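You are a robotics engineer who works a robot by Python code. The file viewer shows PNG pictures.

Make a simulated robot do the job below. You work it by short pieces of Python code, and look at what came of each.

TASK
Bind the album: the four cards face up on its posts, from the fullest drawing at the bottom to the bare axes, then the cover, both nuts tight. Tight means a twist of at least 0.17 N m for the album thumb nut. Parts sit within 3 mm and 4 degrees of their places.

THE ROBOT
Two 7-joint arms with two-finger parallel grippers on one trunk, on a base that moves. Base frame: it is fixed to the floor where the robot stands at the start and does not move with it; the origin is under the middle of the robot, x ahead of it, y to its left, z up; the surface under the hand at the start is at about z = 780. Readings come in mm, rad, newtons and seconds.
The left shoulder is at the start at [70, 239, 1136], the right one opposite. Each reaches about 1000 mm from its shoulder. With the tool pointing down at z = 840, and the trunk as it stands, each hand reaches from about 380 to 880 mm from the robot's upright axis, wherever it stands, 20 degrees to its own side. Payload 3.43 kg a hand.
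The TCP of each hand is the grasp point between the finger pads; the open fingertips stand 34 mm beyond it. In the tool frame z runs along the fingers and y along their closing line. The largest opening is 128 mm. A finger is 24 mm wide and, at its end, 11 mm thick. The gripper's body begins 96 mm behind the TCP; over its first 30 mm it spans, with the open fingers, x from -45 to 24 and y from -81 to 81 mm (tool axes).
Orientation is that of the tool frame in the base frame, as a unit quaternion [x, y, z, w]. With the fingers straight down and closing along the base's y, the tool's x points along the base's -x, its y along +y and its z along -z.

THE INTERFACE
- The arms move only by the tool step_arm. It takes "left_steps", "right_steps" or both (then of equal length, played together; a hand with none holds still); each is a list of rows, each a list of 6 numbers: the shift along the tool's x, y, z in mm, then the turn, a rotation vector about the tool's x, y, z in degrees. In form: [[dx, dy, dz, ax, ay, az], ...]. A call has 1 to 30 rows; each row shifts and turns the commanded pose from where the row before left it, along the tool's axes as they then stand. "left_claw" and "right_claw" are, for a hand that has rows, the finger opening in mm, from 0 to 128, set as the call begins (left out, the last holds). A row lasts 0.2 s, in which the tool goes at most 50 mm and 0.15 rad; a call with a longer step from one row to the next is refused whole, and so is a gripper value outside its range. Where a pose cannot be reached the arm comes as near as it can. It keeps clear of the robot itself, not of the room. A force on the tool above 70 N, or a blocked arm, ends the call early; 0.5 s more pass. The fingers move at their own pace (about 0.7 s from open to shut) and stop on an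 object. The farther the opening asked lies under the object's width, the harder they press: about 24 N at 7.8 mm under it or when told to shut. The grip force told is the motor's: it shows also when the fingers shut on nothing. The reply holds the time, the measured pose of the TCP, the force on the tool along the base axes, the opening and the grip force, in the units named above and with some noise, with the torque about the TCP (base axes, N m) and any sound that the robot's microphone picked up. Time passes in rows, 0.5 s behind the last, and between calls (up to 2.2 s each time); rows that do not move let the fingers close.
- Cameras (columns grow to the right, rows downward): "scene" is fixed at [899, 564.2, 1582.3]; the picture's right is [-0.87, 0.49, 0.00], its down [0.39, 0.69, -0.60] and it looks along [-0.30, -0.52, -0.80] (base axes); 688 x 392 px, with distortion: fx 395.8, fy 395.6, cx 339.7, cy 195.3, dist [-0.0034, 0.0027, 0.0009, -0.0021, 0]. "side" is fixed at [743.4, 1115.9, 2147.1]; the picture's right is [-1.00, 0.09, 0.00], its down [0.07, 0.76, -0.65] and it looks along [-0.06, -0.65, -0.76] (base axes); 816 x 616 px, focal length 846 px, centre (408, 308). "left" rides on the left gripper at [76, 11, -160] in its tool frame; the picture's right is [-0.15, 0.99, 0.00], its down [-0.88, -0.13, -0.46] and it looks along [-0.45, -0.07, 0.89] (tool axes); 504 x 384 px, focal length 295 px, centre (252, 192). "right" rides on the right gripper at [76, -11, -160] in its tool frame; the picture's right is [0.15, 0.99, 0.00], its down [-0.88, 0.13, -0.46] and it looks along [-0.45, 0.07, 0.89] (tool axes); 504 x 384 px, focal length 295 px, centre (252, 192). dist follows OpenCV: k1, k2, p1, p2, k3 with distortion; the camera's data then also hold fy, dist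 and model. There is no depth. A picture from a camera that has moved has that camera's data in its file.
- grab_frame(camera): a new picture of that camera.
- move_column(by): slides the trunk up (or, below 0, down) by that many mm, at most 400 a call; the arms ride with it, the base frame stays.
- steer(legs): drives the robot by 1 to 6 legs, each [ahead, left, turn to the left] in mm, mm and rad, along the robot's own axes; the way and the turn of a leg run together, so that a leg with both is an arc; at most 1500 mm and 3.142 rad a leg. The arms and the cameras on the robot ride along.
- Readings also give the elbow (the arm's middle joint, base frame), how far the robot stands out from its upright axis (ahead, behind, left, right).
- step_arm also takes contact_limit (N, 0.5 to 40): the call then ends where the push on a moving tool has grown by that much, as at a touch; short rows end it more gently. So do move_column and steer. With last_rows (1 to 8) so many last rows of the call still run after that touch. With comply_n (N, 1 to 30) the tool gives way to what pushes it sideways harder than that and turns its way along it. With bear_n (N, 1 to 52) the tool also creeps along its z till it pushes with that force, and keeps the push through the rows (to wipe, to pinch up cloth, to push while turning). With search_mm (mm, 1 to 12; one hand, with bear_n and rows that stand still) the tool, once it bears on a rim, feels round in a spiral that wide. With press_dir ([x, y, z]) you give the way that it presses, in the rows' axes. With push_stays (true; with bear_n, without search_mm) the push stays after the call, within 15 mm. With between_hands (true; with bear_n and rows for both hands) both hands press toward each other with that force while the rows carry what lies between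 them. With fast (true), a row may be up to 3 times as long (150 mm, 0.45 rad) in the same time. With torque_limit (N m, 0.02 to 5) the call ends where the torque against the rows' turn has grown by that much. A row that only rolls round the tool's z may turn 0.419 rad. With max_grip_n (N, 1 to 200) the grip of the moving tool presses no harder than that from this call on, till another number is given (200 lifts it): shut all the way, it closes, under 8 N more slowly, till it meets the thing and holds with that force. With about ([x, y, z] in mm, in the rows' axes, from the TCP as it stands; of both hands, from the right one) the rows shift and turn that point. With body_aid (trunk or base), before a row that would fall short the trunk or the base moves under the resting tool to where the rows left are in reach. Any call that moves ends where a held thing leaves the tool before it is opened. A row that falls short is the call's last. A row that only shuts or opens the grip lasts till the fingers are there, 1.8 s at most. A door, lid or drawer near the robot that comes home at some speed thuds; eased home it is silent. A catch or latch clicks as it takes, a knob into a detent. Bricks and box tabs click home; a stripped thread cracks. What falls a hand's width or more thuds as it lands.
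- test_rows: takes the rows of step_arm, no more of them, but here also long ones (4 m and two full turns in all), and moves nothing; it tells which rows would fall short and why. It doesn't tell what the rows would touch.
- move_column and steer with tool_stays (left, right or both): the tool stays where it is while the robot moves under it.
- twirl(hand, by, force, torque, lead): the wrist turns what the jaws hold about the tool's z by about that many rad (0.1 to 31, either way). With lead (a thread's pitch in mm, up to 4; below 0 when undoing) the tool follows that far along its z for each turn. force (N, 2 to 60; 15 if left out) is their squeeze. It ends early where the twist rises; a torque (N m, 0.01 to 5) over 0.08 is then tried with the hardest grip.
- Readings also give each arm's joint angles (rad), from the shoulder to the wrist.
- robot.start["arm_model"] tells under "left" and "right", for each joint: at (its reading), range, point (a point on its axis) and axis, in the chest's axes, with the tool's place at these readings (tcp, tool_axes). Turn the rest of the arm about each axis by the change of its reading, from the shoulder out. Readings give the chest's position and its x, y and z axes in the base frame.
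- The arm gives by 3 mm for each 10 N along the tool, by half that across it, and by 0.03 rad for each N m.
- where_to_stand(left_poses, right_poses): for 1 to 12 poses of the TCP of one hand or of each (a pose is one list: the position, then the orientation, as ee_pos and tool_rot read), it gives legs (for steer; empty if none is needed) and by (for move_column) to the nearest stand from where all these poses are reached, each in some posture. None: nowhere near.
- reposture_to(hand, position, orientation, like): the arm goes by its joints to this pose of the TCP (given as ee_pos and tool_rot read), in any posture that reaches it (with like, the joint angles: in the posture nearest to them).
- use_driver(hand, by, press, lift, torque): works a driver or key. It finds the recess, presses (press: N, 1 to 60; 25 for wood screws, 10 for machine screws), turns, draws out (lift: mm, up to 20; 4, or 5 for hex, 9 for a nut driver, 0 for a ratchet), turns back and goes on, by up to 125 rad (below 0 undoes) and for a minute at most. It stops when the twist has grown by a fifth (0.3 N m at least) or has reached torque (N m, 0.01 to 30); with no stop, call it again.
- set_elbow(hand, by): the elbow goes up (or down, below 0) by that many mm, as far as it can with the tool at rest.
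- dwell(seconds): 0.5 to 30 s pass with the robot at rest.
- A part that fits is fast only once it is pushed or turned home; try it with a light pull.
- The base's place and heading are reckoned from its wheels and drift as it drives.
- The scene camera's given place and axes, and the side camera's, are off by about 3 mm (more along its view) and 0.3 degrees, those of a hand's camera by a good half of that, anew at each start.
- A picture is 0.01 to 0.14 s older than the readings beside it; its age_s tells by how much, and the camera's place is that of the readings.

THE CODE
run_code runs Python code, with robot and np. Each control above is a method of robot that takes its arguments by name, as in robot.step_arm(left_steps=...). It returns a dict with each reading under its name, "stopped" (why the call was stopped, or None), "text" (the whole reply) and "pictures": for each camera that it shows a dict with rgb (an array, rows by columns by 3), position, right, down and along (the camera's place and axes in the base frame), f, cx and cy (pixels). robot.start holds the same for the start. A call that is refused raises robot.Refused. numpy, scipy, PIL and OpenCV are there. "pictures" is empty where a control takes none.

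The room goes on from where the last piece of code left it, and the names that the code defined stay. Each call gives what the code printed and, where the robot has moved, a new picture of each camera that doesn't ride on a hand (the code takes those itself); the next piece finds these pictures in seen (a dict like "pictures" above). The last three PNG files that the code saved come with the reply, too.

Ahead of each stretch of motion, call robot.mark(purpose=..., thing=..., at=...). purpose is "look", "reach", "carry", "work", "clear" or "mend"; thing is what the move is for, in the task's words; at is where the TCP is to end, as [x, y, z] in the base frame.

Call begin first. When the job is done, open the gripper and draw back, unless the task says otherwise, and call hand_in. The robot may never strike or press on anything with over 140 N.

Request:
begin()

```text
The code runs in /workdir/runs/start0.
t: 0.0
left_ee_pos: [528.3, 290.7, 1093.1]
left_tool_rot: [0.0, 1.0, -0.001, -0.001]
left_contact_force: [0.2, -0.3, -0.6]
left_wrist_torque: [0.02, 0.0, -0.02]
left_finger_gap: 127.9
left_gripper_force: 0.0
left_joint angles: [1.674, 0.871, -1.148, 1.929, 1.826, -2.011, 1.127]
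left_elbow: [365.8, 549.8, 1179.7]
right_ee_pos: [504.2, -138.3, 1045.0]
right_tool_rot: [0.0, 1.0, 0.0, -0.002]
right_contact_force: [0.0, 0.5, -0.4]
right_wrist_torque: [0.0, -0.03, 0.02]
right_finger_gap: 128.0
right_gripper_force: 0.1
right_joint angles: [1.606, 0.585, -1.18, 2.037, -1.354, 1.92, -1.646]
right_elbow: [443.0, -449.9, 1161.2]
trunk travel left (down, up): [-616.0, 324.0]
robot x, y, heading: [-0.1, -2.8, -0.003]
stands out: [582.0, 299.0, 631.0, 529.0]
chest position: [4.6, -0.0, 1135.4]
chest axes: [[1.0, 0.0, -0.0041], [0.0, 1.0, -0.0006], [0.0041, 0.0006, 1.0]]
at 0 s; pictures: scene, side
```

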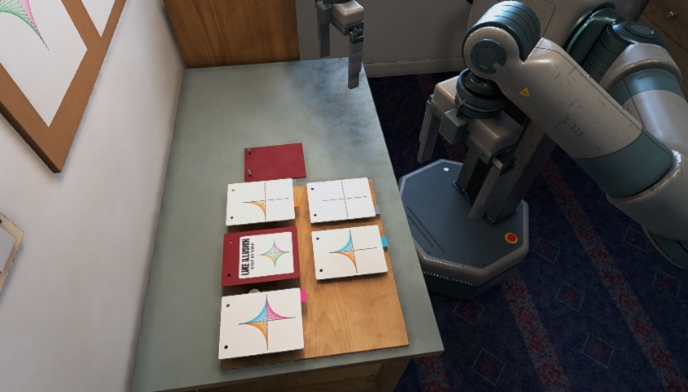

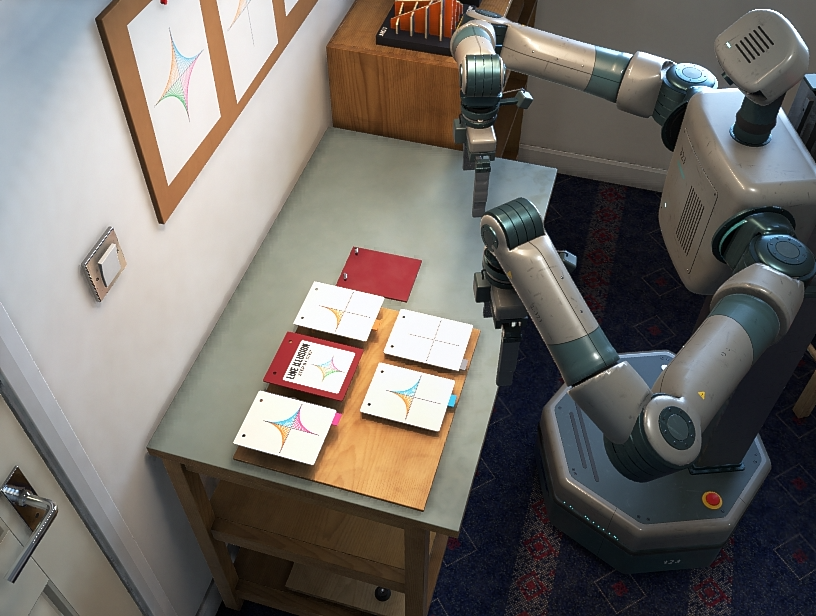

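```python
from PIL import Image
import cv2, json
print(robot.start.keys())
for k,v in robot.start.items():
    if k not in('pictures','text'): print(k,v)
P={}
for c in ['scene','side','left','right']:
    r=robot.grab_frame(camera=c)
    p=r['pictures'][c]; P[c]=p
    print(c,{k:(v if k!='rgb' else v.shape) for k,v in p.items()})
def save(rgb,name,box=None,s=1):
    im=Image.fromarray(np.asarray(rgb).astype(np.uint8))
    if box: im=im.crop(box)
    if s!=1: im=im.resize((int(im.width*s),int(im.height*s)),Image.LANCZOS)
    im.save(name)
save(P['scene']['rgb'],'a.png',(200,120,440,392),4.5)
save(P['side']['rgb'],'b.png',(220,230,500,520),4.5)
save(np.hstack([P['left']['rgb'],P['right']['rgb']]),'c.png',None,1.8)
```

```text
dict_keys(['stopped', 'text', 't', 'left_ee_pos', 'left_tool_rot', 'left_contact_force', 'left_wrist_torque', 'left_finger_gap', 'left_gripper_force', 'left_joint angles', 'left_elbow', 'right_ee_pos', 'right_tool_rot', 'right_contact_force', 'right_wrist_torque', 'right_finger_gap', 'right_gripper_force', 'right_joint angles', 'right_elbow', 'trunk travel left (down, up)', 'robot x, y, heading', 'stands out', 'chest position', 'chest axes', 'pictures', 'arm_model'])
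stopped None
t 0.0
left_ee_pos [528.3, 290.7, 1093.1]
left_tool_rot [0.0, 1.0, -0.001, -0.001]
left_contact_force [0.2, -0.3, -0.6]
left_wrist_torque [0.02, 0.0, -0.02]
left_finger_gap 127.9
left_gripper_force 0.0
left_joint angles [1.674, 0.871, -1.148, 1.929, 1.826, -2.011, 1.127]
left_elbow [365.8, 549.8, 1179.7]
right_ee_pos [504.2, -138.3, 1045.0]
right_tool_rot [0.0, 1.0, 0.0, -0.002]
right_contact_force [0.0, 0.5, -0.4]
right_wrist_torque [0.0, -0.03, 0.02]
right_finger_gap 128.0
right_gripper_force 0.1
right_joint angles [1.606, 0.585, -1.18, 2.037, -1.354, 1.92, -1.646]
right_elbow [443.0, -449.9, 1161.2]
trunk travel left (down, up) [-616.0, 324.0]
robot x, y, heading [-0.1, -2.8, -0.003]
stands out [582.0, 299.0, 631.0, 529.0]
chest position [4.6, -0.0, 1135.4]
chest axes [[1.0, 0.0, -0.0041], [0.0, 1.0, -0.0006], [0.0041, 0.0006, 1.0]]
arm_model {'left': {'at': [1.67395, 0.87144, -1.14773, 1.92789, 1.82474, -2.01044, 1.12766], 'range': [[-1.15192, 2.96706], [-0.40143, 2.56563], [-2.56563, 2.56563], [0.03491, 2.51327], [-2.86234, 2.86234], [-2.00713, 2.00713], [-3.00197, 3.00197]], 'point': [[65.3, 162.7, 0.7], [65.3, 238.8, 0.8], [147.6, 337.2, 9.7], [360.7, 547.5, 46.2], [429.2, 476.1, 99.9], [517.4, 288.9, 197.8], [517.8, 289.0, 142.8]], 'axis': [[0.0, -1.0, -0.0006], [-0.107, -0.0005, 0.9943], [-0.6401, -0.7652, -0.0693], [0.4099, -0.2638, -0.8732], [-0.3852, 0.8177, -0.4278], [-0.9033, -0.429, -0.0067], [-0.0071, -0.0006, 1.0]], 'slides': [False, False, False, False, False, False, False], 'tcp': [519.1, 289.1, -38.2], 'tool_axes': [[-1.0, -0.0002, -0.0071], [-0.0002, 1.0, 0.0006], [0.0071, 0.0006, -1.0]]}, 'right': {'at': [1.6064, 0.58399, -1.18037, 2.0361, -1.35368, 1.92073, -1.64497], 'range': [[-1.15192, 2.96706], [-0.40143, 2.56563], [-2.56563, 2.56563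], [0.03491, 2.51327], [-2.86234, 2.86234], [-2.00713, 2.00713], [-3.00197, 3.00197]], 'point': [[65.3, -163.9, 0.5], [65.3, -240.1, 0.5], [172.5, -310.9, 4.7], [438.6, -451.1, 27.7], [477.4, -355.0, 71.5], [492.9, -140.6, 150.2], [493.3, -140.5, 95.2]], 'axis': [[0.0, -1.0, -0.0006], [0.0398, 0.0006, -0.9992], [0.8337, -0.5513, 0.0329], [-0.2464, -0.318, 0.9155], [0.0676, 0.9367, 0.3436], [-0.9972, 0.0746, -0.0073], [0.0073, 0.0003, -1.0]], 'slides': [False, False, False, False, False, False, False], 'tcp': [494.6, -140.5, -85.8], 'tool_axes': [[-1.0, 0.0004, -0.0073], [0.0004, 1.0, 0.0003], [0.0073, 0.0003, -1.0]]}}
scene {'position': array([ 899. ,  564.2, 1582.3]), 'right': array([-0.8708,  0.4917,  0.    ]), 'down': array([ 0.3925,  0.695 , -0.6024]), 'along': array([-0.2962, -0.5246, -0.7982]), 'f': 395.8, 'cx': 339.7, 'cy': 195.3, 'fy': 395.6, 'dist': array([-0.0034,  0.0027,  0.0009, -0.0021,  0.    ]), 'model': 'radial', 'age_s': 0.03, 'rgb': (392, 688, 3)}
side {'position': array([ 743.4, 1115.9, 2147.1]), 'right': array([-0.9957,  0.0921,  0.    ]), 'down': array([ 0.0701,  0.7574, -0.6492]), 'along': array([-0.0598, -0.6464, -0.7606]), 'f': 846.2, 'cx': 408.0, 'cy': 308.0, 'age_s': 0.029, 'rgb': (616, 816, 3)}
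left {'position': array([ 451.5,  301.4, 1252. ]), 'right': array([ 0.1463,  0.9893, -0.0013]), 'down': array([ 0.8818, -0.1297,  0.4535]), 'along': array([ 0.4484, -0.0675, -0.8913]), 'f': 295.1, 'cx': 252.0, 'cy': 192.0, 'age_s': 0.042, 'rgb': (384, 504, 3)}
right {'position': array([ 426.3, -151.8, 1205.1]), 'right': array([-1.465e-01,  9.892e-01, -1.000e-04]), 'down': array([0.881 , 0.1305, 0.4547]), 'along': array([ 0.4499,  0.0665, -0.8907]), 'f': 295.1, 'cx': 252.0, 'cy': 192.0, 'age_s': 0.046, 'rgb': (384, 504, 3)}
at 0 s; pictures: a.png, b.png, c.png
```

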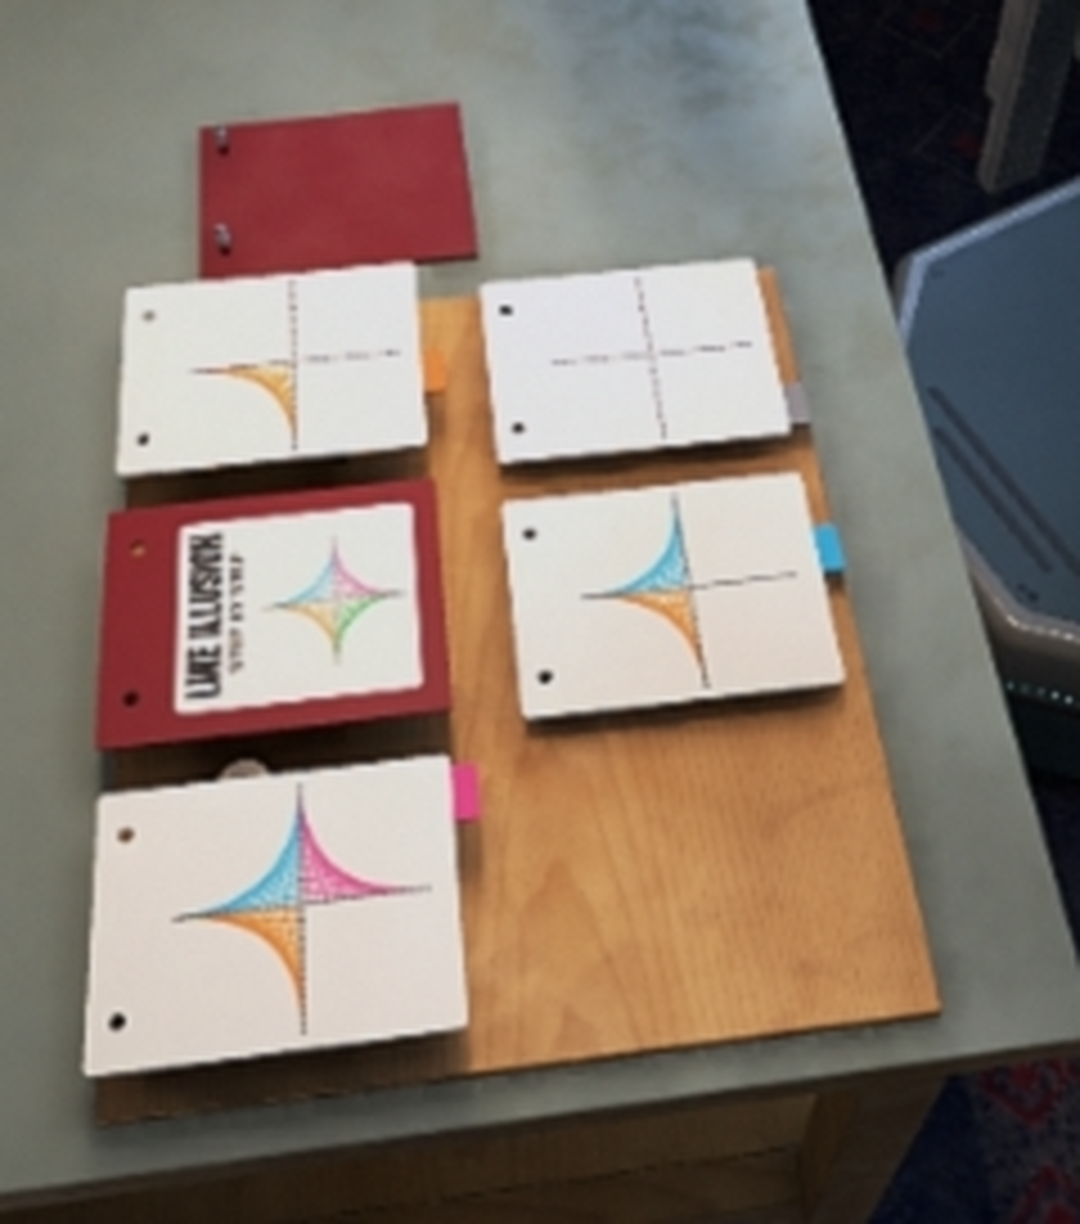

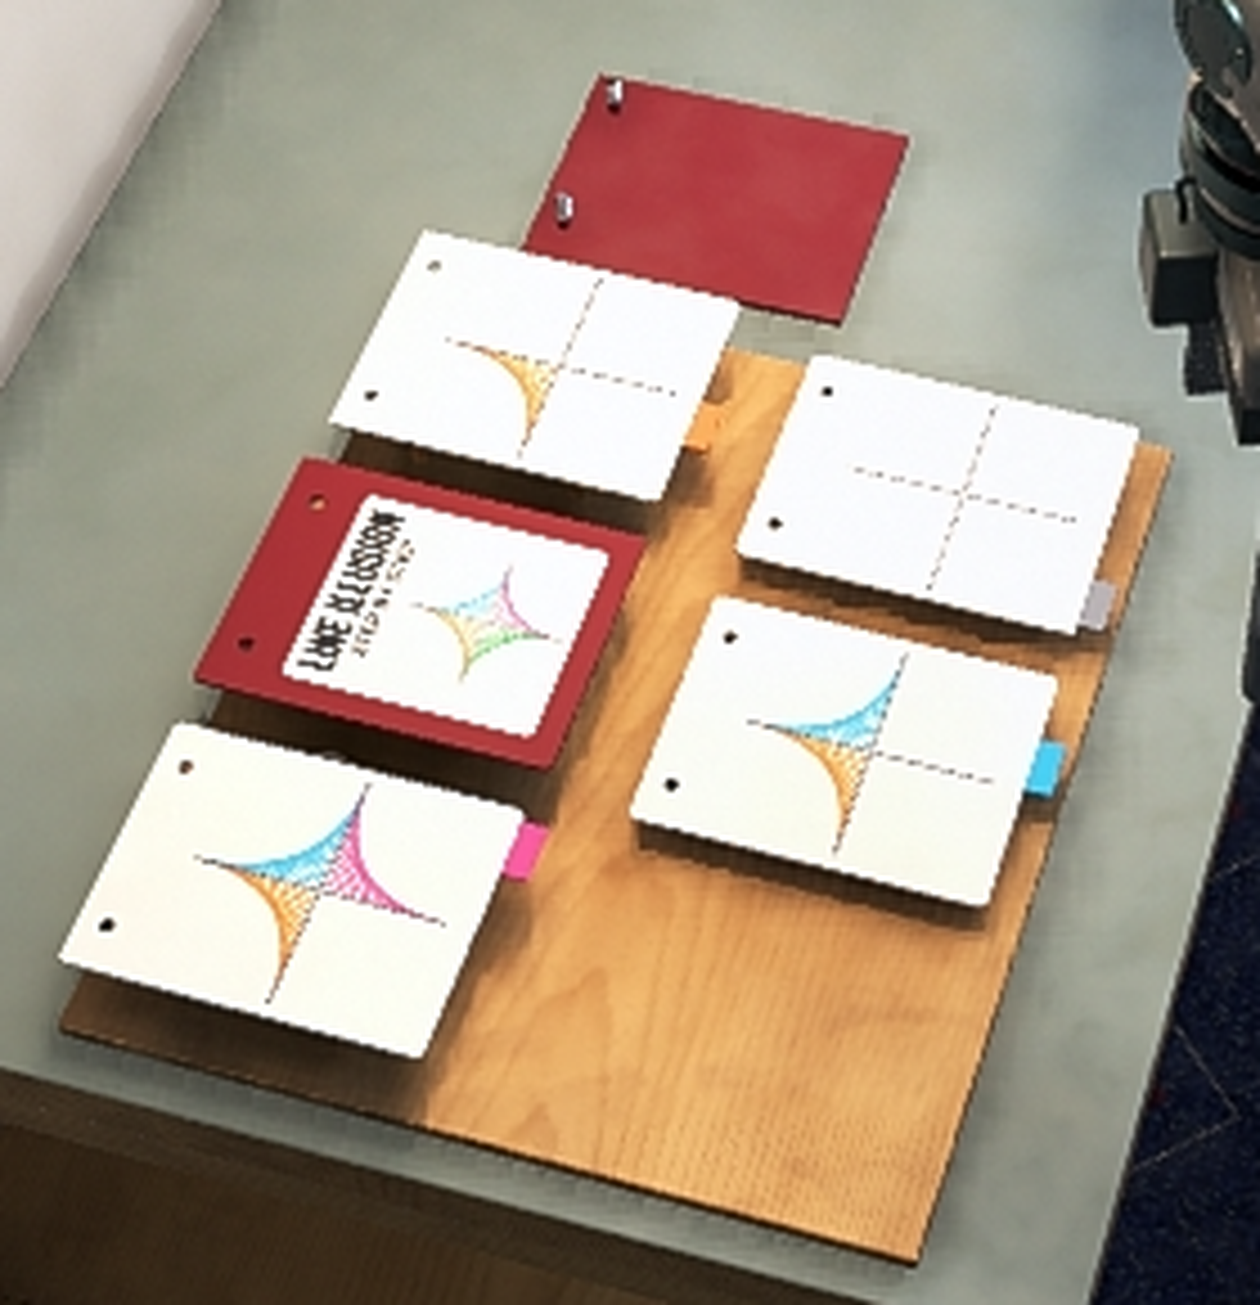

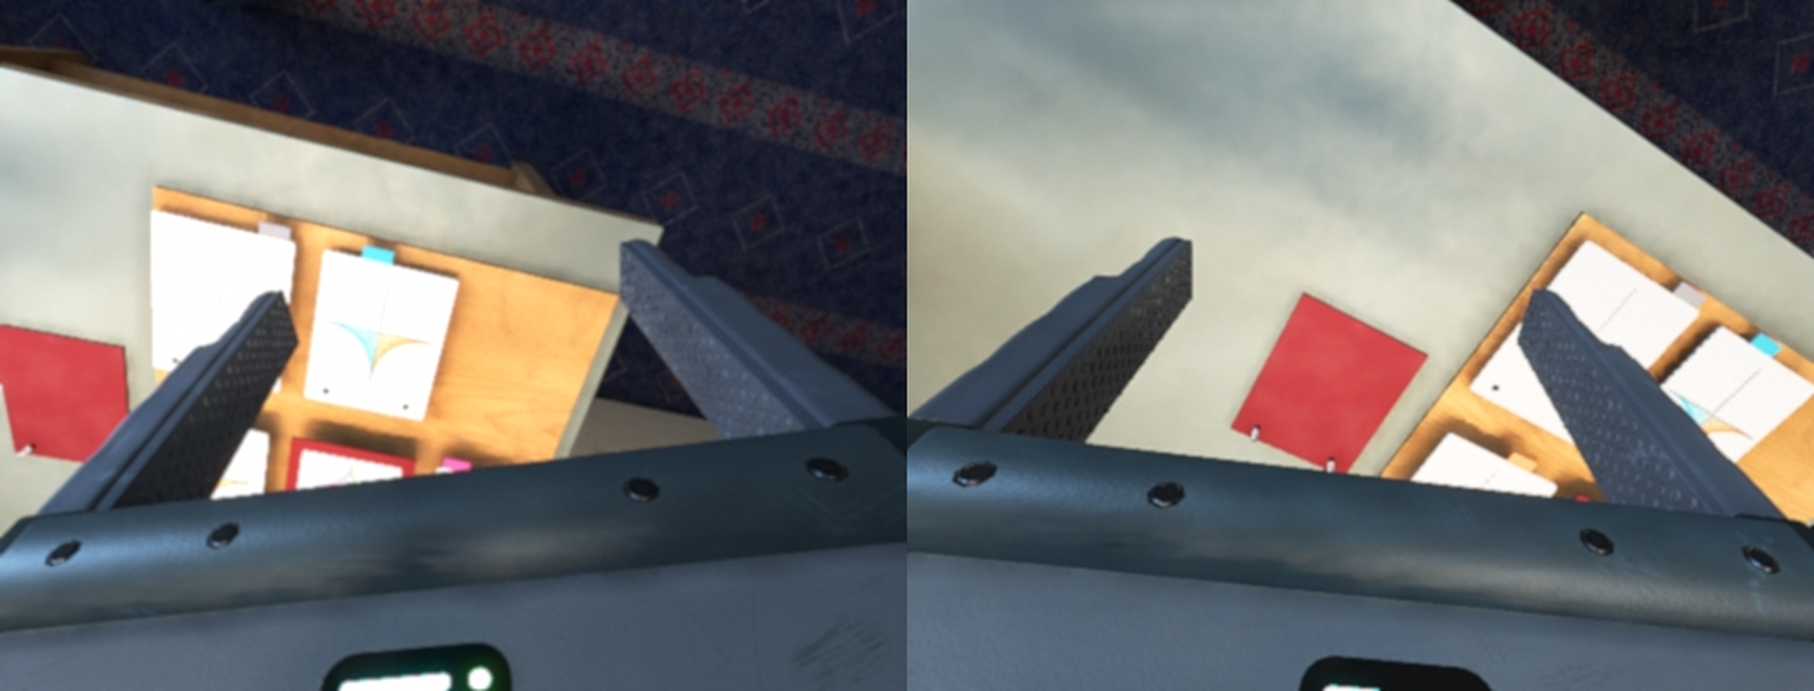

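```python
def grab(c,n=1):
    acc=None
    for i in range(n):
        p=robot.grab_frame(camera=c)['pictures'][c]
        a=np.asarray(p['rgb']).astype(float)
        acc=a if acc is None else acc+a
    p=dict(p); p['rgb']=acc/n
    return p
def ray(p,u,v):
    fx=p['f']; fy=p.get('fy',fx)
    if 'dist' in p and p['dist'] is not None:
        K=np.array([[fx,0,p['cx']],[0,fy,p['cy']],[0,0,1.]])
        x,y=cv2.undistortPoints(np.array([[[u,v]]],float),K,np.array(p['dist'],float))[0,0]
    else:
        x,y=(u-p['cx'])/fx,(v-p['cy'])/fy
    d=x*np.array(p['right'])+y*np.array(p['down'])+np.array(p['along'])
    return np.array(p['position'],float),d/np.linalg.norm(d)
def proj(p,X):
    X=np.atleast_2d(np.array(X,float))-np.array(p['position'])
    z=X@np.array(p['along']); x=X@np.array(p['right'])/z; y=X@np.array(p['down'])/z
    fx=p['f']; fy=p.get('fy',fx)
    if 'dist' in p and p['dist'] is not None:
        k1,k2,p1,p2,k3=p['dist']; r2=x*x+y*y; rad=1+k1*r2+k2*r2*r2+k3*r2**3
        x,y=x*rad+2*p1*x*y+p2*(r2+2*x*x), y*rad+p1*(r2+2*y*y)+2*p2*x*y
    return np.stack([fx*x+p['cx'],fy*y+p['cy']],-1)
def onz(p,u,v,z):
    o,d=ray(p,u,v); return o+d*(z-o[2])/d[2]
def tri(obs):
    A=np.zeros((3,3));b=np.zeros(3);R=[]
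    for p,u,v in obs:
        o,d=ray(p,u,v); M=np.eye(3)-np.outer(d,d); A+=M;b+=M@o;R.append((o,M))
    X=np.linalg.solve(A,b)
    return X,[float(np.linalg.norm(M@(X-o))) for o,M in R]
np.set_printoptions(precision=2,suppress=True,linewidth=150)
import time
t0=time.time()
P0={c:grab(c,8) for c in ['scene','side','left','right']}
print(time.time()-t0)
sc=lambda x,y:(P0['scene'],200+x/4.5-.5,120+y/4.5-.5)
si=lambda x,y:(P0['side'],220+x/4.5-.5,230+y/4.5-.5)
pts={'base_far_r':((200,127),(602,73)),'base_near_r':((458,102),(910,135)),'base_near_l':((480,258),(840,323)),
'or1':((126,288),(426,229)),'or2':((415,263),(740,300)),'or3':((428,443),(660,501)),'or4':((117,476),(329,422)),
'ax1':((481,283),(813,354)),'ax2':((753,259),(1140,428)),'ax3':((790,432),(1076,635)),'ax4':((499,464),(736,553)),
'bl1':((502,502),(718,595)),'bl2':((800,471),(1059,678)),'bl3':((845,684),(987,908)),'bl4':((524,720),(630,818)),
'pk1':((97,797),(177,722)),'pk2':((449,755),(526,809)),'pk3':((468,1027),(421,1060)),'pk4':((83,1077),(58,962)),
'cv1':((108,512),(303,457)),'cv2':((435,479),(646,538)),'cv3':((451,711),(553,770)),'cv4':((97,750),(194,681)),
'board_nl':((941,1012),(918,1262)),'board_nr':((775,268),(1173,451)),'board_fl':((95,1125),(60,1025)),
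'postR':((222,133),(614,84)),'postL':((222,229),(563,198)),'postRb':((224,150),(615,107)),'postLb':((225,250),(566,222)),
'pkh1':((125,835),(186,767)),'pkh2':((118,1021),(107,924)),'blh1':((529,534),(730,637)),'blh2':((545,677),(671,784))}
T={}
for k,(a,b) in pts.items():
    X,e=tri([sc(*a),si(*b)]); T[k]=X; print(k,X,np.round(e,1))
save(P0['scene']['rgb'],'a.png',(215,205,315,305),10)
save(P0['side']['rgb'],'b.png',(255,315,375,415),9)
save(P0['side']['rgb'],'c.png',(325,235,435,315),10)
```

```text
14.678700923919678
base_far_r [ 742.24 -293.47  727.22] [0.8 0.8]
base_near_r [ 588.28 -219.05  741.24] [2. 2.]
base_near_l [636.68 -88.24 748.31] [3.3 3.3]
or1 [ 834.09 -155.82  764.34] [1.8 1.8]
or2 [685.94 -65.48 796.52] [3.1 3.1]
or3 [731.41  47.79 792.31] [3.2 3.2]
or4 [882.01 -22.92 779.76] [3.4 3.4]
ax1 [652.74 -50.68 772.48] [2.2 2.2]
ax2 [506.17  13.98 777.38] [3.4 3.4]
ax3 [551.4  126.63 773.96] [3.5 3.5]
ax4 [699.01  65.09 771.5 ] [3.7 3.7]
bl1 [708.83  88.38 772.41] [3.5 3.5]
bl2 [563.04 154.15 780.82] [3.7 3.7]
bl3 [609.72 269.58 781.  ] [5.1 5.1]
bl4 [756.15 208.5  778.8 ] [4.5 4.5]
pk1 [946.86 161.1  809.57] [5. 5.]
pk2 [799.41 220.69 809.98] [4.8 4.8]
pk3 [845.73 336.49 812.58] [4.5 4.5]
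pk4 [991.28 279.27 817.4 ] [4.8 4.8]
cv1 [893.79  -1.55 782.21] [3.1 3.1]
cv2 [739.31  74.95 800.46] [3.6 3.6]
cv3 [787.7  197.15 802.06] [5.1 5.1]
cv4 [940.23 135.89 803.61] [4.4 4.4]
board_nl [655.43 420.41 767.16] [5.5 5.5]
board_nr [489.51  14.11 758.95] [3.2 3.2]
board_fl [996.72 287.17 781.97] [5.9 5.9]
postR [ 736.57 -256.98  753.59] [2.1 2.1]
postL [ 766.29 -181.16  752.87] [1.7 1.7]
postRb [ 736.85 -262.86  731.62] [1.5 1.5]
postLb [ 766.16 -191.08  723.44] [2.3 2.3]
pkh1 [942.13 185.28 810.76] [4.7 4.7]
pkh2 [971.01 266.74 822.6 ] [4.6 4.6]
blh1 [705.51 113.8  774.24] [3.9 3.9]
blh2 [737.3  194.23 781.07] [4.3 4.3]
at 0 s; pictures: a.png, b.png, c.png
```

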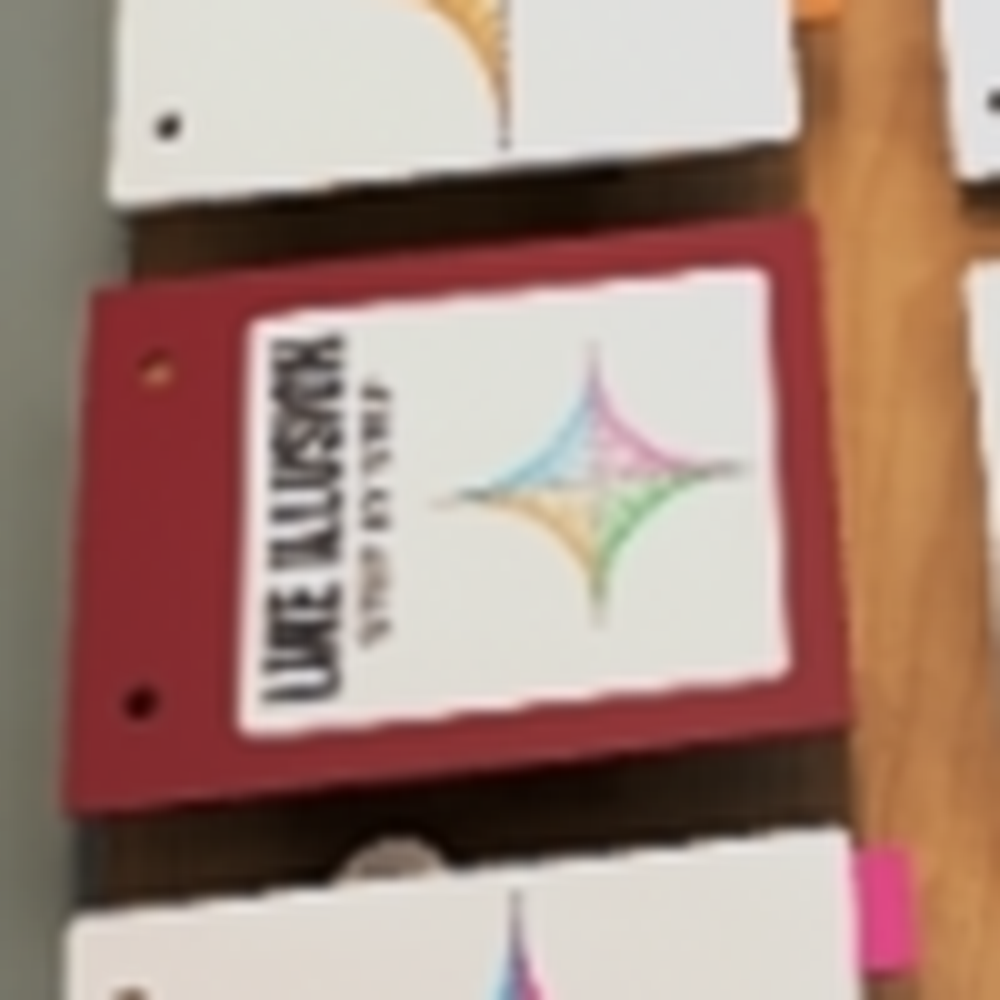

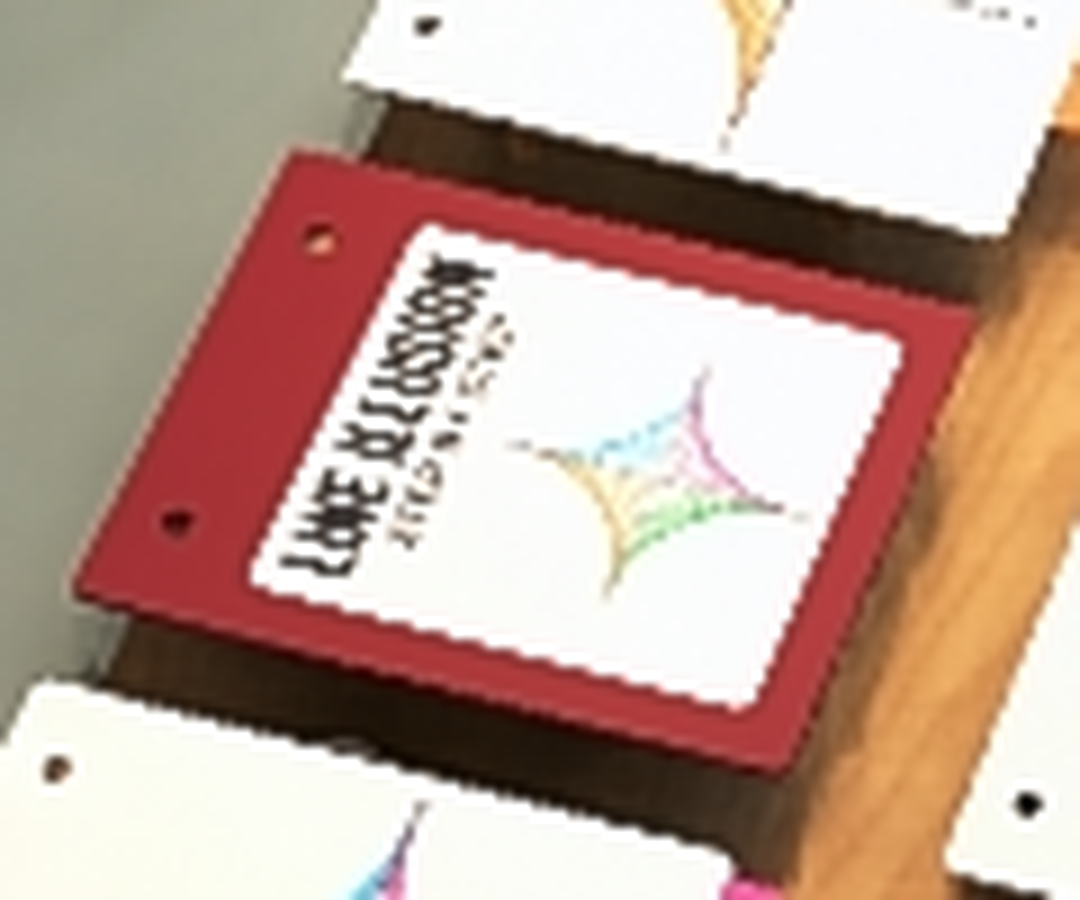

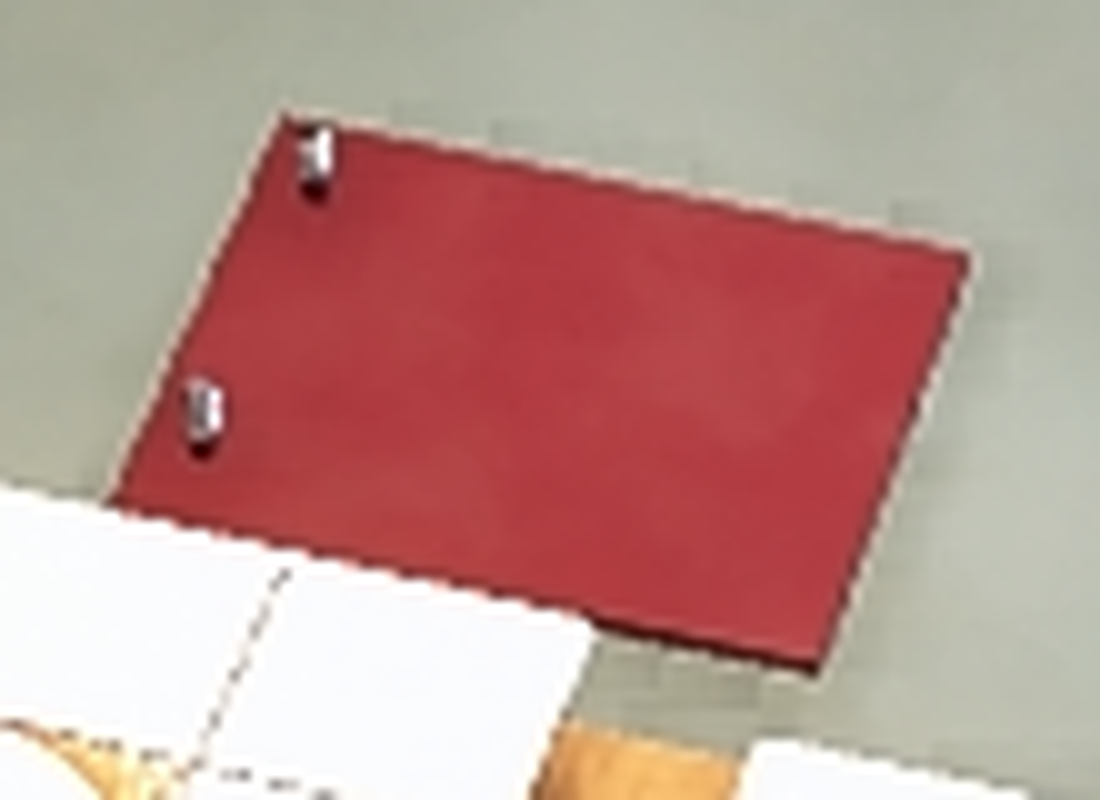

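```python
save(P0['left']['rgb'],'a.png',(0,90,380,290),4.5)
save(P0['right']['rgb'],'b.png',(160,100,504,300),5)
g=P0['side']['rgb']; g2=P0['scene']['rgb']
a=Image.fromarray((255*(g/255)**0.45).astype(np.uint8)).crop((225,305,385,470)).resize((960,990),Image.BICUBIC)
b=Image.fromarray((255*(g2/255)**0.45).astype(np.uint8)).crop((210,205,320,315)).resize((990,990),Image.BICUBIC)
im=Image.new('RGB',(1950,990)); im.paste(a,(0,0)); im.paste(b,(960,0)); im.save('c.png')
```

```text
at 0 s; pictures: a.png, b.png, c.png
```

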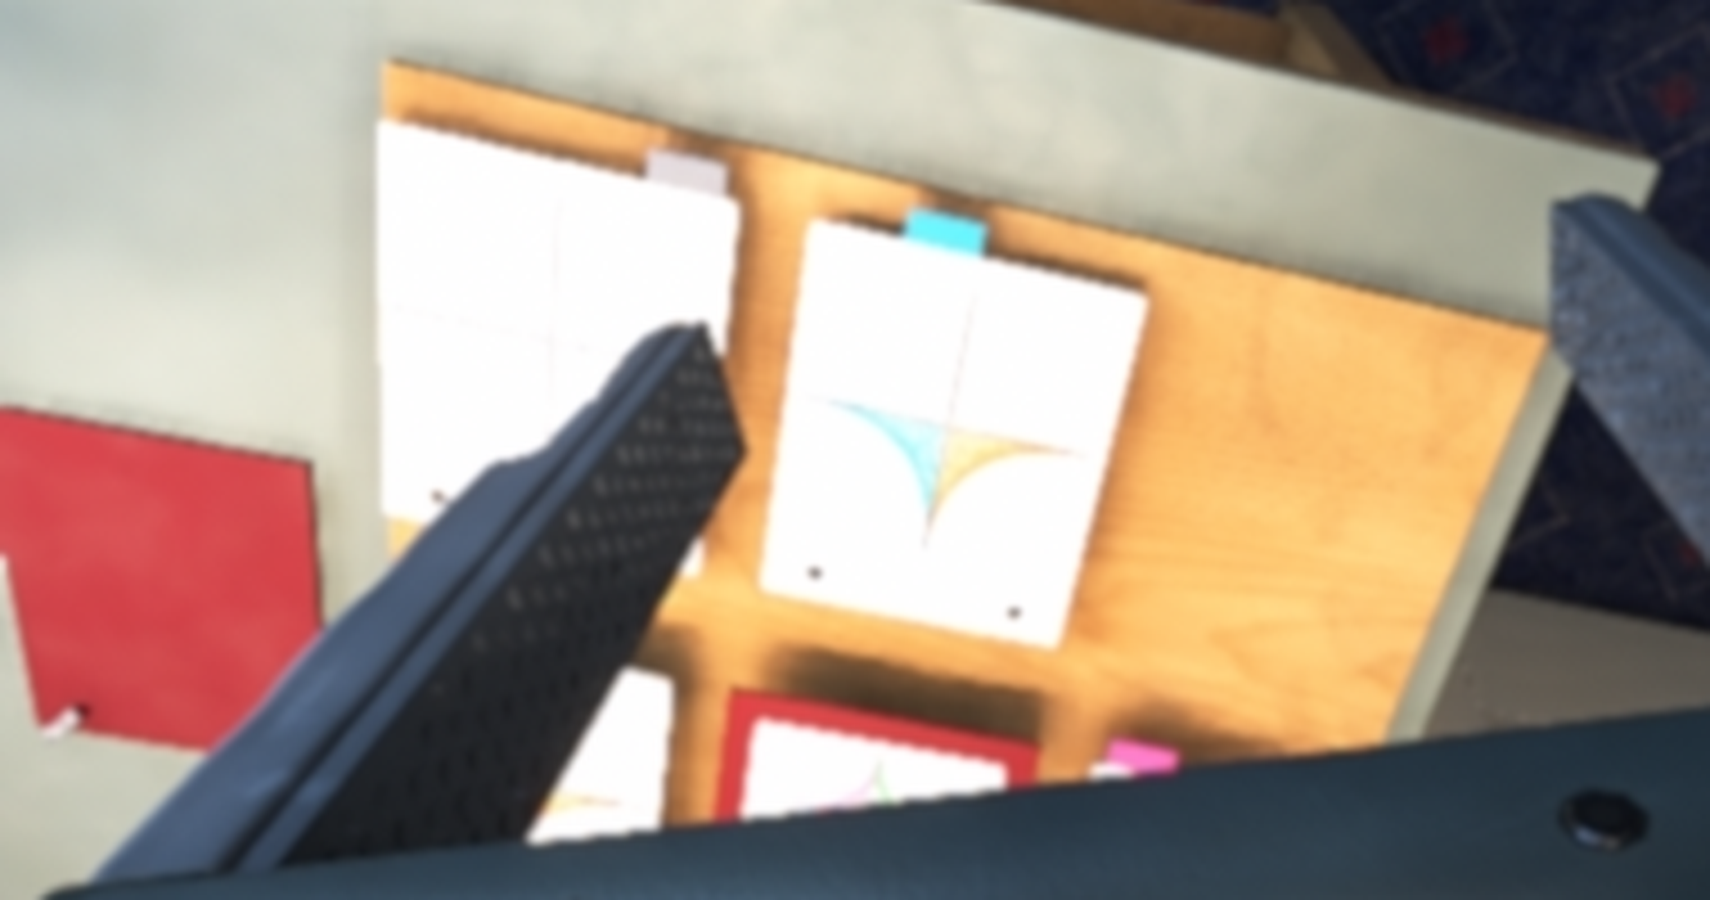

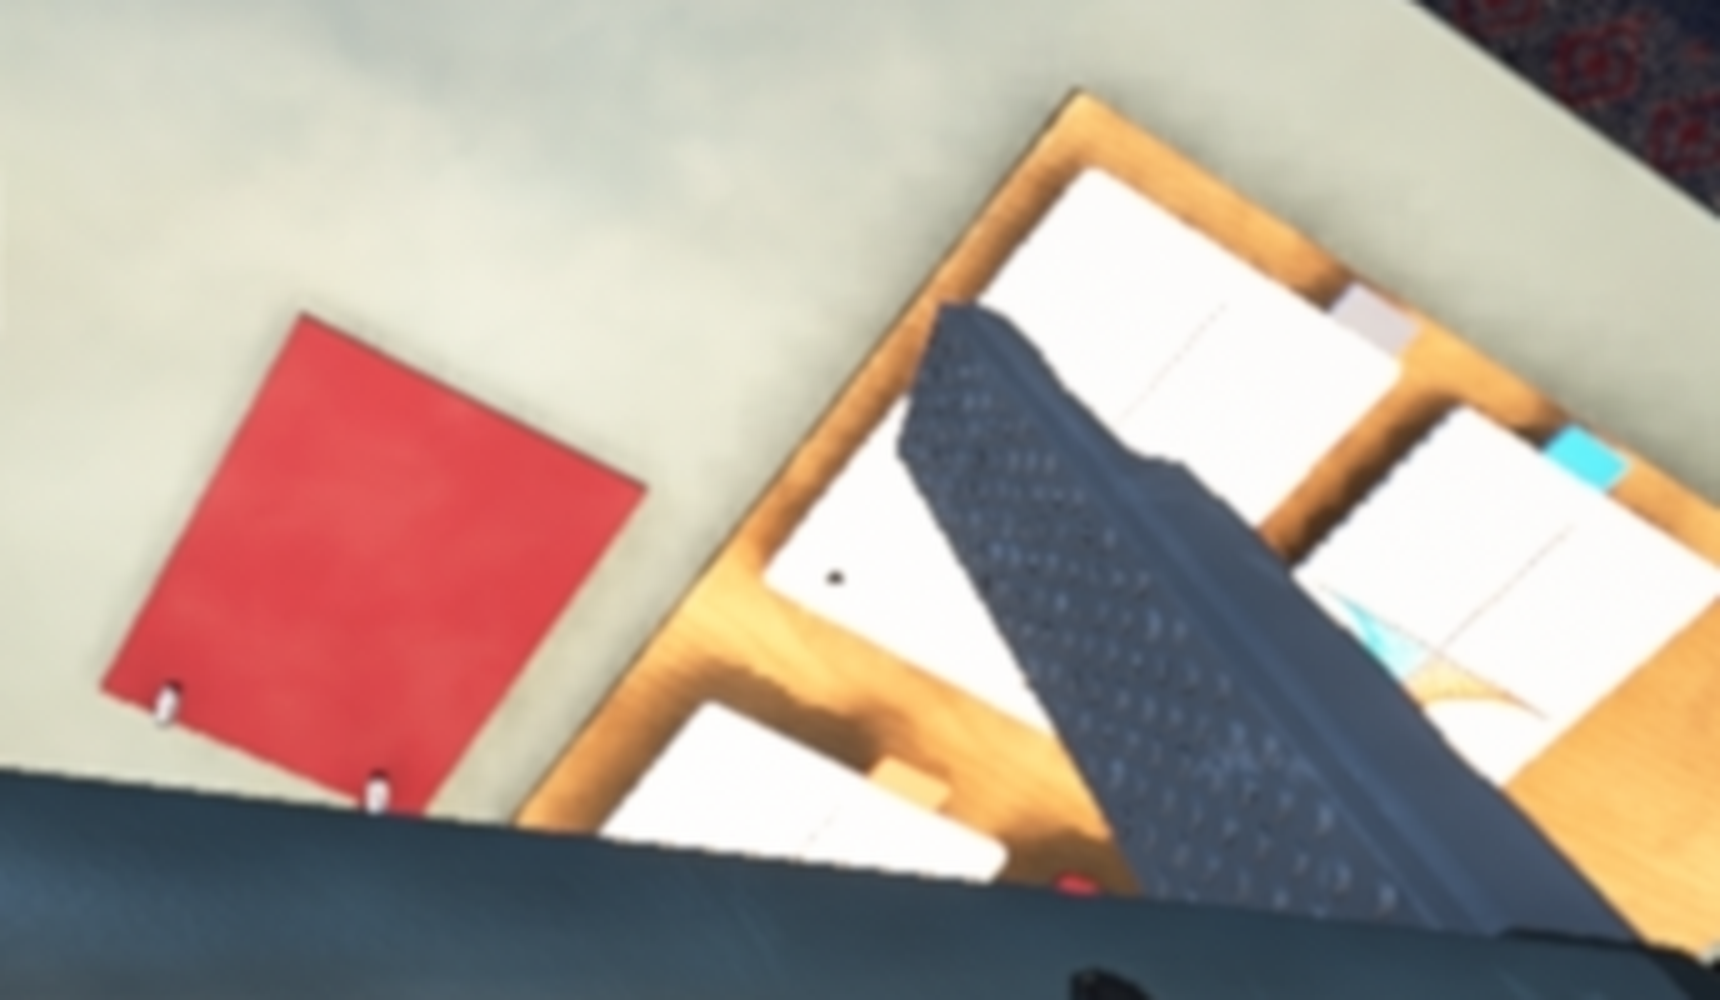

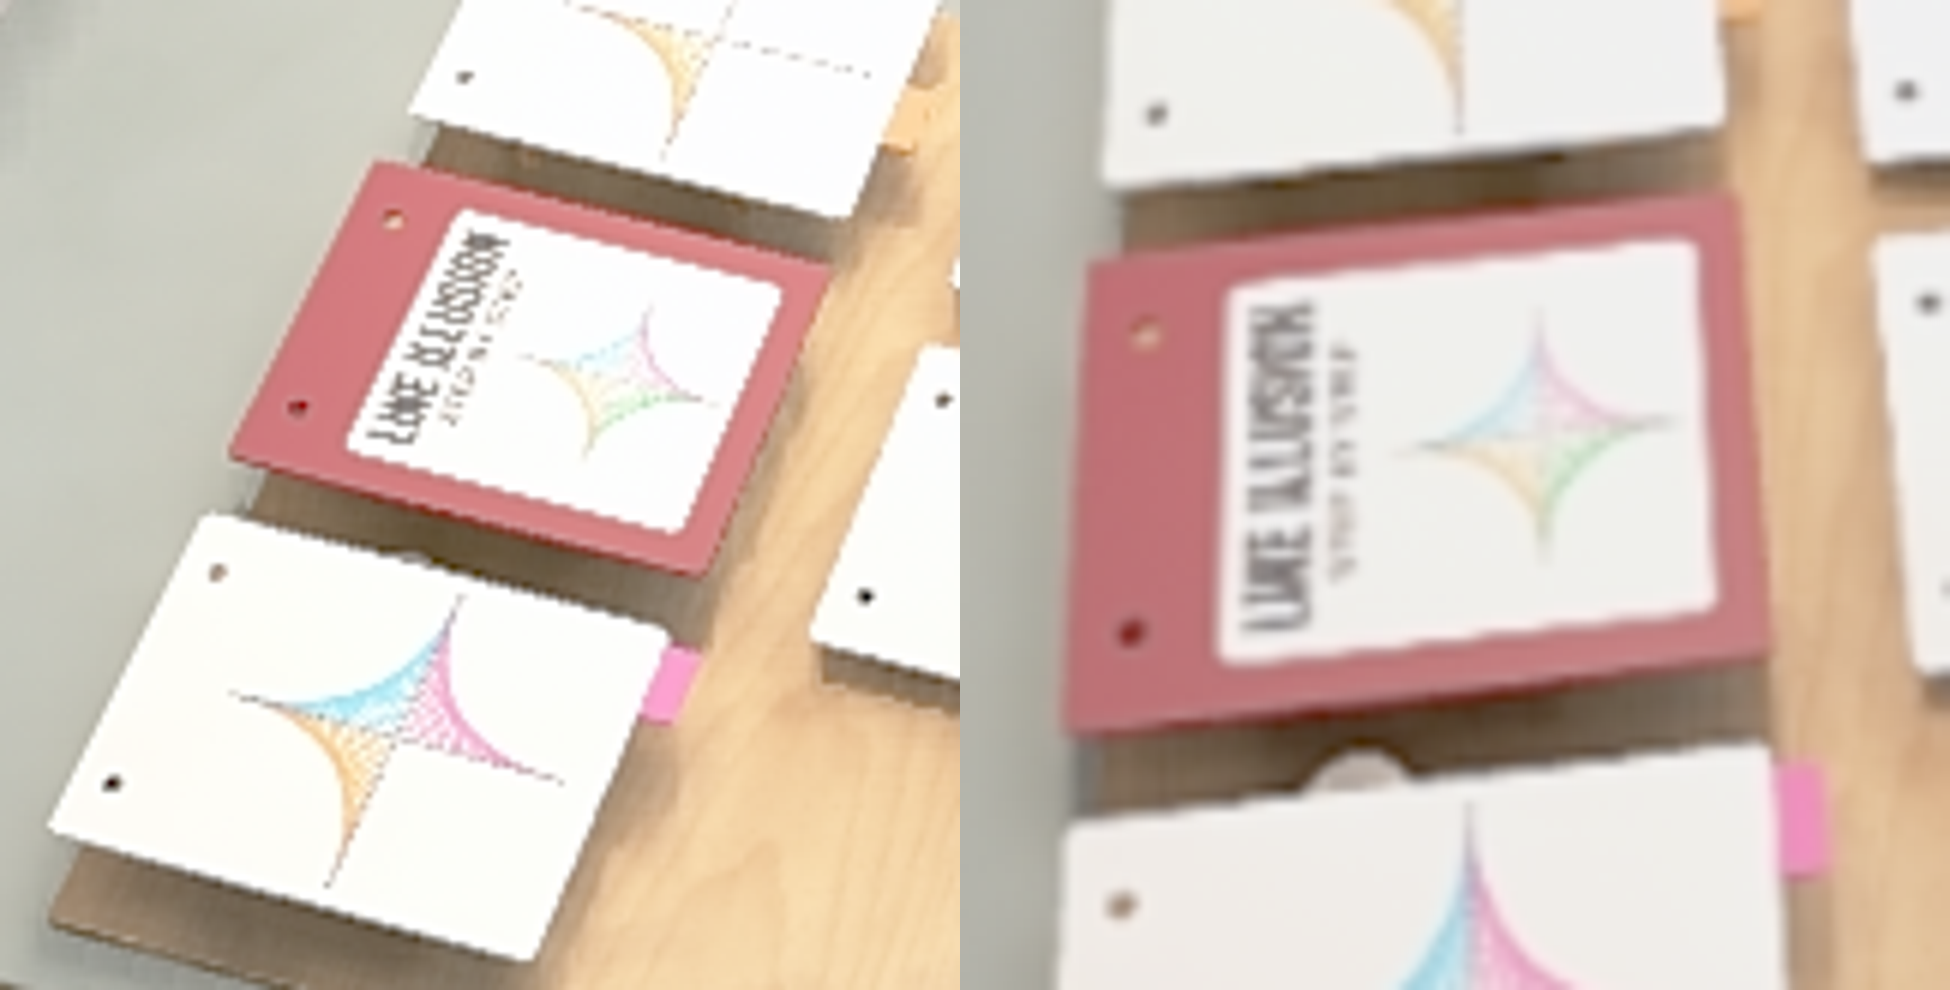

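```python
from scipy.optimize import least_squares
from scipy.spatial.transform import Rotation as Rot
def adj(p,d):
    q=dict(p); R=Rot.from_rotvec(np.radians(d[3:6])).as_matrix()
    q['position']=np.array(p['position'])+d[:3]
    for k in('right','down','along'): q[k]=R@np.array(p[k])
    return q
obs=[]
for k,(a,b) in pts.items():
    obs.append((k,'scene',200+a[0]/4.5,120+a[1]/4.5)); obs.append((k,'side',220+b[0]/4.5,230+b[1]/4.5))
for k,a in {'board_nr':(386,60),'ax2':(377,118),'ax3':(741,201),'ax1':(384,516),'ax4':(699,579),'bl2':(808,218),'bl3':(1149,295),'bl4':(1058,648),'bl1':(758,588),'blh1':(815,573),'blh2':(1014,612),'base_near_l':(311,463),'base_far_r':(39,724),'postRb':(82,711),'postR':(50,731),'cv2':(732,689),'cv3':(1040,747),'or3':(674,678),'pk2':(1093,762)}.items():
    obs.append((k,'left',a[0]/4.5,90+a[1]/4.5))
for k,a in {'board_nr':(1079,89),'ax2':(1092,165),'ax3':(1403,368),'ax1':(760,579),'bl2':(1462,406),'base_near_l':(650,488),'base_near_r':(302,314),'base_far_r':(99,689),'postRb':(172,688),'postR':(164,718),'postLb':(378,777),'postL':(377,808),'or2':(708,700),'or3':(1010,851)}.items():
    obs.append((k,'right',160+a[0]/5,100+a[1]/5))
cams=['scene','side','left','right']
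names=list(pts)
grp=lambda k:('base' if k.startswith('base') or k in('postRb','postLb') else 'board' if k.startswith('board') else 'post' if k.startswith('post') else k[:2])
G=sorted(set(map(grp,names)))
def unpack(x):
    C={c:adj(P0[c],x[6*i:6*i+6]) for i,c in enumerate(cams)}
    z=dict(zip(G,x[24:24+len(G)])); xy=x[24+len(G):].reshape(-1,2)
    return C,{k:np.r_[xy[i],z[grp(k)]] for i,k in enumerate(names)}
def res(x):
    C,X=unpack(x); r=[]
    for k,c,u,v in obs: r+=list((proj(C[c],X[k])[0]-[u,v])/0.4)
    for i,c in enumerate(cams):
        s=1 if i<2 else .55
        r+=list(x[6*i:6*i+3]/(3*s))+list(x[6*i+3:6*i+6]/(.25*s))
    return np.array(r)
x0=np.r_[np.zeros(24),[800]*len(G),np.concatenate([T[k][:2] for k in names])]
s=least_squares(res,x0,loss='soft_l1')
C0,X0=unpack(s.x); camd={c:s.x[6*i:6*i+6] for i,c in enumerate(cams)}
print(s.x[:24].reshape(4,6),np.sqrt(np.mean(s.fun**2)))
for k in names: print(k,X0[k])
for g in['or','ax','bl','pk','cv']:
    q=[X0[g+str(i)] for i in(1,2,3,4)]
    d=(q[0]-q[1])+(q[3]-q[2])
    print(g,np.mean(q,0),[round(np.linalg.norm(q[i]-q[(i+1)%4]),1) for i in range(4)],np.degrees(np.arctan2(d[1],d[0])))
for z in(785,795,805): print(onz(C0['scene'],215+39,205+89,z))
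```

```text
[[-1.95  0.43  1.57  0.12  0.46  0.22]
 [ 1.4  -1.5   0.08  0.13 -0.07  0.07]
 [-0.39  0.86  0.19 -0.01  0.04  0.  ]
 [ 0.51 -0.51 -0.69 -0.01  0.03 -0.08]] 0.5995099102205375
base_far_r [ 746.25 -232.35  783.27]
base_near_r [ 596.89 -176.14  783.27]
base_near_l [641.22 -57.48 783.27]
or1 [833.2  -94.56 827.78]
or2 [689.2  -35.7  827.78]
or3 [733.82  76.93 827.78]
or4 [878.49  18.53 827.78]
ax1 [657.38 -22.19 804.33]
ax2 [512.79  36.37 804.33]
ax3 [558.   148.34 804.33]
ax4 [702.24  90.4  804.33]
bl1 [711.2  112.16 804.28]
bl2 [567.23 170.57 804.28]
bl3 [612.35 283.14 804.28]
bl4 [756.46 225.23 804.28]
pk1 [942.87 176.12 827.91]
pk2 [798.16 233.53 827.91]
pk3 [843.39 346.12 827.91]
pk4 [987.36 288.1  827.91]
cv1 [889.77  37.78 828.6 ]
cv2 [740.87  98.41 828.6 ]
cv3 [787.03 214.59 828.6 ]
cv4 [935.78 155.59 828.6 ]
board_nl [655.76 428.52 784.4 ]
board_nr [496.69  35.18 784.4 ]
board_fl [993.89 292.1  784.4 ]
postR [ 739.83 -206.72  802.07]
postL [ 768.55 -131.68  802.07]
postRb [ 741.41 -207.82  783.27]
postLb [ 769.41 -132.37  783.27]
pkh1 [938.3  199.09 827.91]
pkh2 [968.05 273.08 827.91]
blh1 [707.72 135.98 804.28]
blh2 [737.58 210.31 804.28]
or [783.68  -8.7  827.78] [np.float64(155.6), np.float64(121.2), np.float64(156.0), np.float64(121.8)] -22.107900705186417
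ax [607.6   63.23 804.33] [np.float64(156.0), np.float64(120.8), np.float64(155.4), np.float64(121.2)] -21.96708938576425
bl [661.81 197.77 804.28] [np.float64(155.4), np.float64(121.3), np.float64(155.3), np.float64(121.8)] -21.987365254796877
pk [892.95 260.97 827.91] [np.float64(155.7), np.float64(121.3), np.float64(155.2), np.float64(120.5)] -21.792723229501846
cv [838.36 126.59 828.6 ] [np.float64(160.8), np.float64(125.0), np.float64(160.0), np.float64(126.5)] -21.89535842594733
[883.47 180.96 785.  ]
[883.64 185.77 795.  ]
[883.81 190.57 805.  ]
at 0 s; pictures: none, as the robot has not moved
```

```python
YAW=np.radians(-22.0)
U=np.array([np.cos(YAW),np.sin(YAW),0]); V=np.array([-np.sin(YAW),np.cos(YAW),0]); Z=np.array([0,0,1.])
uv=lambda X:np.array([np.dot(X,U),np.dot(X,V),X[2]])
W=lambda u,v,z:u*U+v*V+z*Z
for k in names: print(k,uv(X0[k]))
for a in[(460,534),(556,169),(147,447),(331,127)]: print('table',uv(onz(C0['side'],*a,780)))
for a in[(443,350),(364,60),(185,69)]: print('table',uv(onz(C0['scene'],*a,780)))
for z in(200,250,300):
    print(z,[uv(onz(C0['side'],*a,z))[:2] for a in[(541,415),(562,490),(650,545),(735,530),(770,465),(620,355)]])
def Rdown(yaw_deg):
    return Rot.from_euler('z',yaw_deg,degrees=True)*Rot.from_quat([0,1,0,0])
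q=list(Rdown(-22).as_quat())
LP=[list(W(*a))+q for a in[(730,577,858),(730,577,920),(539,431,834),(539,286,834),(730,286,858),(700,126,820),(763,86,830),(763,86,880),(750,504,820)]]
print(robot.where_to_stand(left_poses=LP))
```

```text
base_far_r [778.95  64.12 783.27]
base_near_r [619.41  60.28 783.27]
base_near_l [616.06 186.91 783.27]
or1 [807.95 224.45 827.78]
or2 [652.39 225.08 827.78]
or3 [651.57 346.23 827.78]
or4 [807.58 346.27 827.78]
ax1 [617.82 225.69 804.33]
ax2 [461.83 225.81 804.33]
ax3 [461.8  346.57 804.33]
ax4 [617.24 346.88 804.33]
bl1 [617.4  370.41 804.28]
bl2 [462.03 370.63 804.28]
bl3 [461.7  491.91 804.28]
bl4 [617.   492.2  804.28]
pk1 [808.24 516.5  827.91]
pk2 [652.56 515.52 827.91]
pk3 [652.32 636.85 827.91]
pk4 [807.54 637.   827.91]
cv1 [810.83 368.34 828.6 ]
cv2 [650.06 368.78 828.6 ]
cv3 [649.33 493.79 828.6 ]
cv4 [809.35 494.81 828.6 ]
board_nl [447.49 642.97 784.4 ]
board_nr [447.34 218.68 784.4 ]
board_fl [812.1  643.15 784.4 ]
postR [763.39  85.48 802.07]
postL [761.92 165.81 802.07]
postRb [765.27  85.06 783.27]
postLb [762.97 165.49 783.27]
pkh1 [795.4  536.09 827.91]
pkh2 [795.26 615.83 827.91]
blh1 [605.25 391.19 804.28]
blh2 [605.09 471.3  804.28]
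table [375.87 665.43 780.  ]
table [ 390.43 -334.32  780.  ]
table [977.   665.55 780.  ]
table [ 978.57 -331.03  780.  ]
table [382.74 659.92 780.  ]
table [ 379.68 -315.74  780.  ]
table [ 983.25 -332.72  780.  ]
200 [array([295.  ,  -8.75]), array([200.3 , 199.62]), array([-31.28, 285.3 ]), array([-227.71,  185.19]), array([-306.08,  -28.28]), array([ 116.19, -276.52])]
250 [array([294.44,  25.18]), array([202.17, 228.19]), array([-23.47, 311.67]), array([-214.85,  214.13]), array([-291.21,    6.14]), array([ 120.22, -235.72])]
300 [array([293.87,  59.1 ]), array([204.04, 256.76]), array([-15.65, 338.04]), array([-201.99,  243.07]), array([-276.34,   40.56]), array([ 124.25, -194.92])]
{'stopped': None, 'text': 'legs: [[150.0, 75.0, 0.0], [0.0, 0.0, -0.524]]\nby: 0.0', 'legs': [[150.0, 75.0, 0.0], [0.0, 0.0, -0.524]], 'by': 0.0, 'pictures': {}}
at 0 s; pictures: scene, side
```

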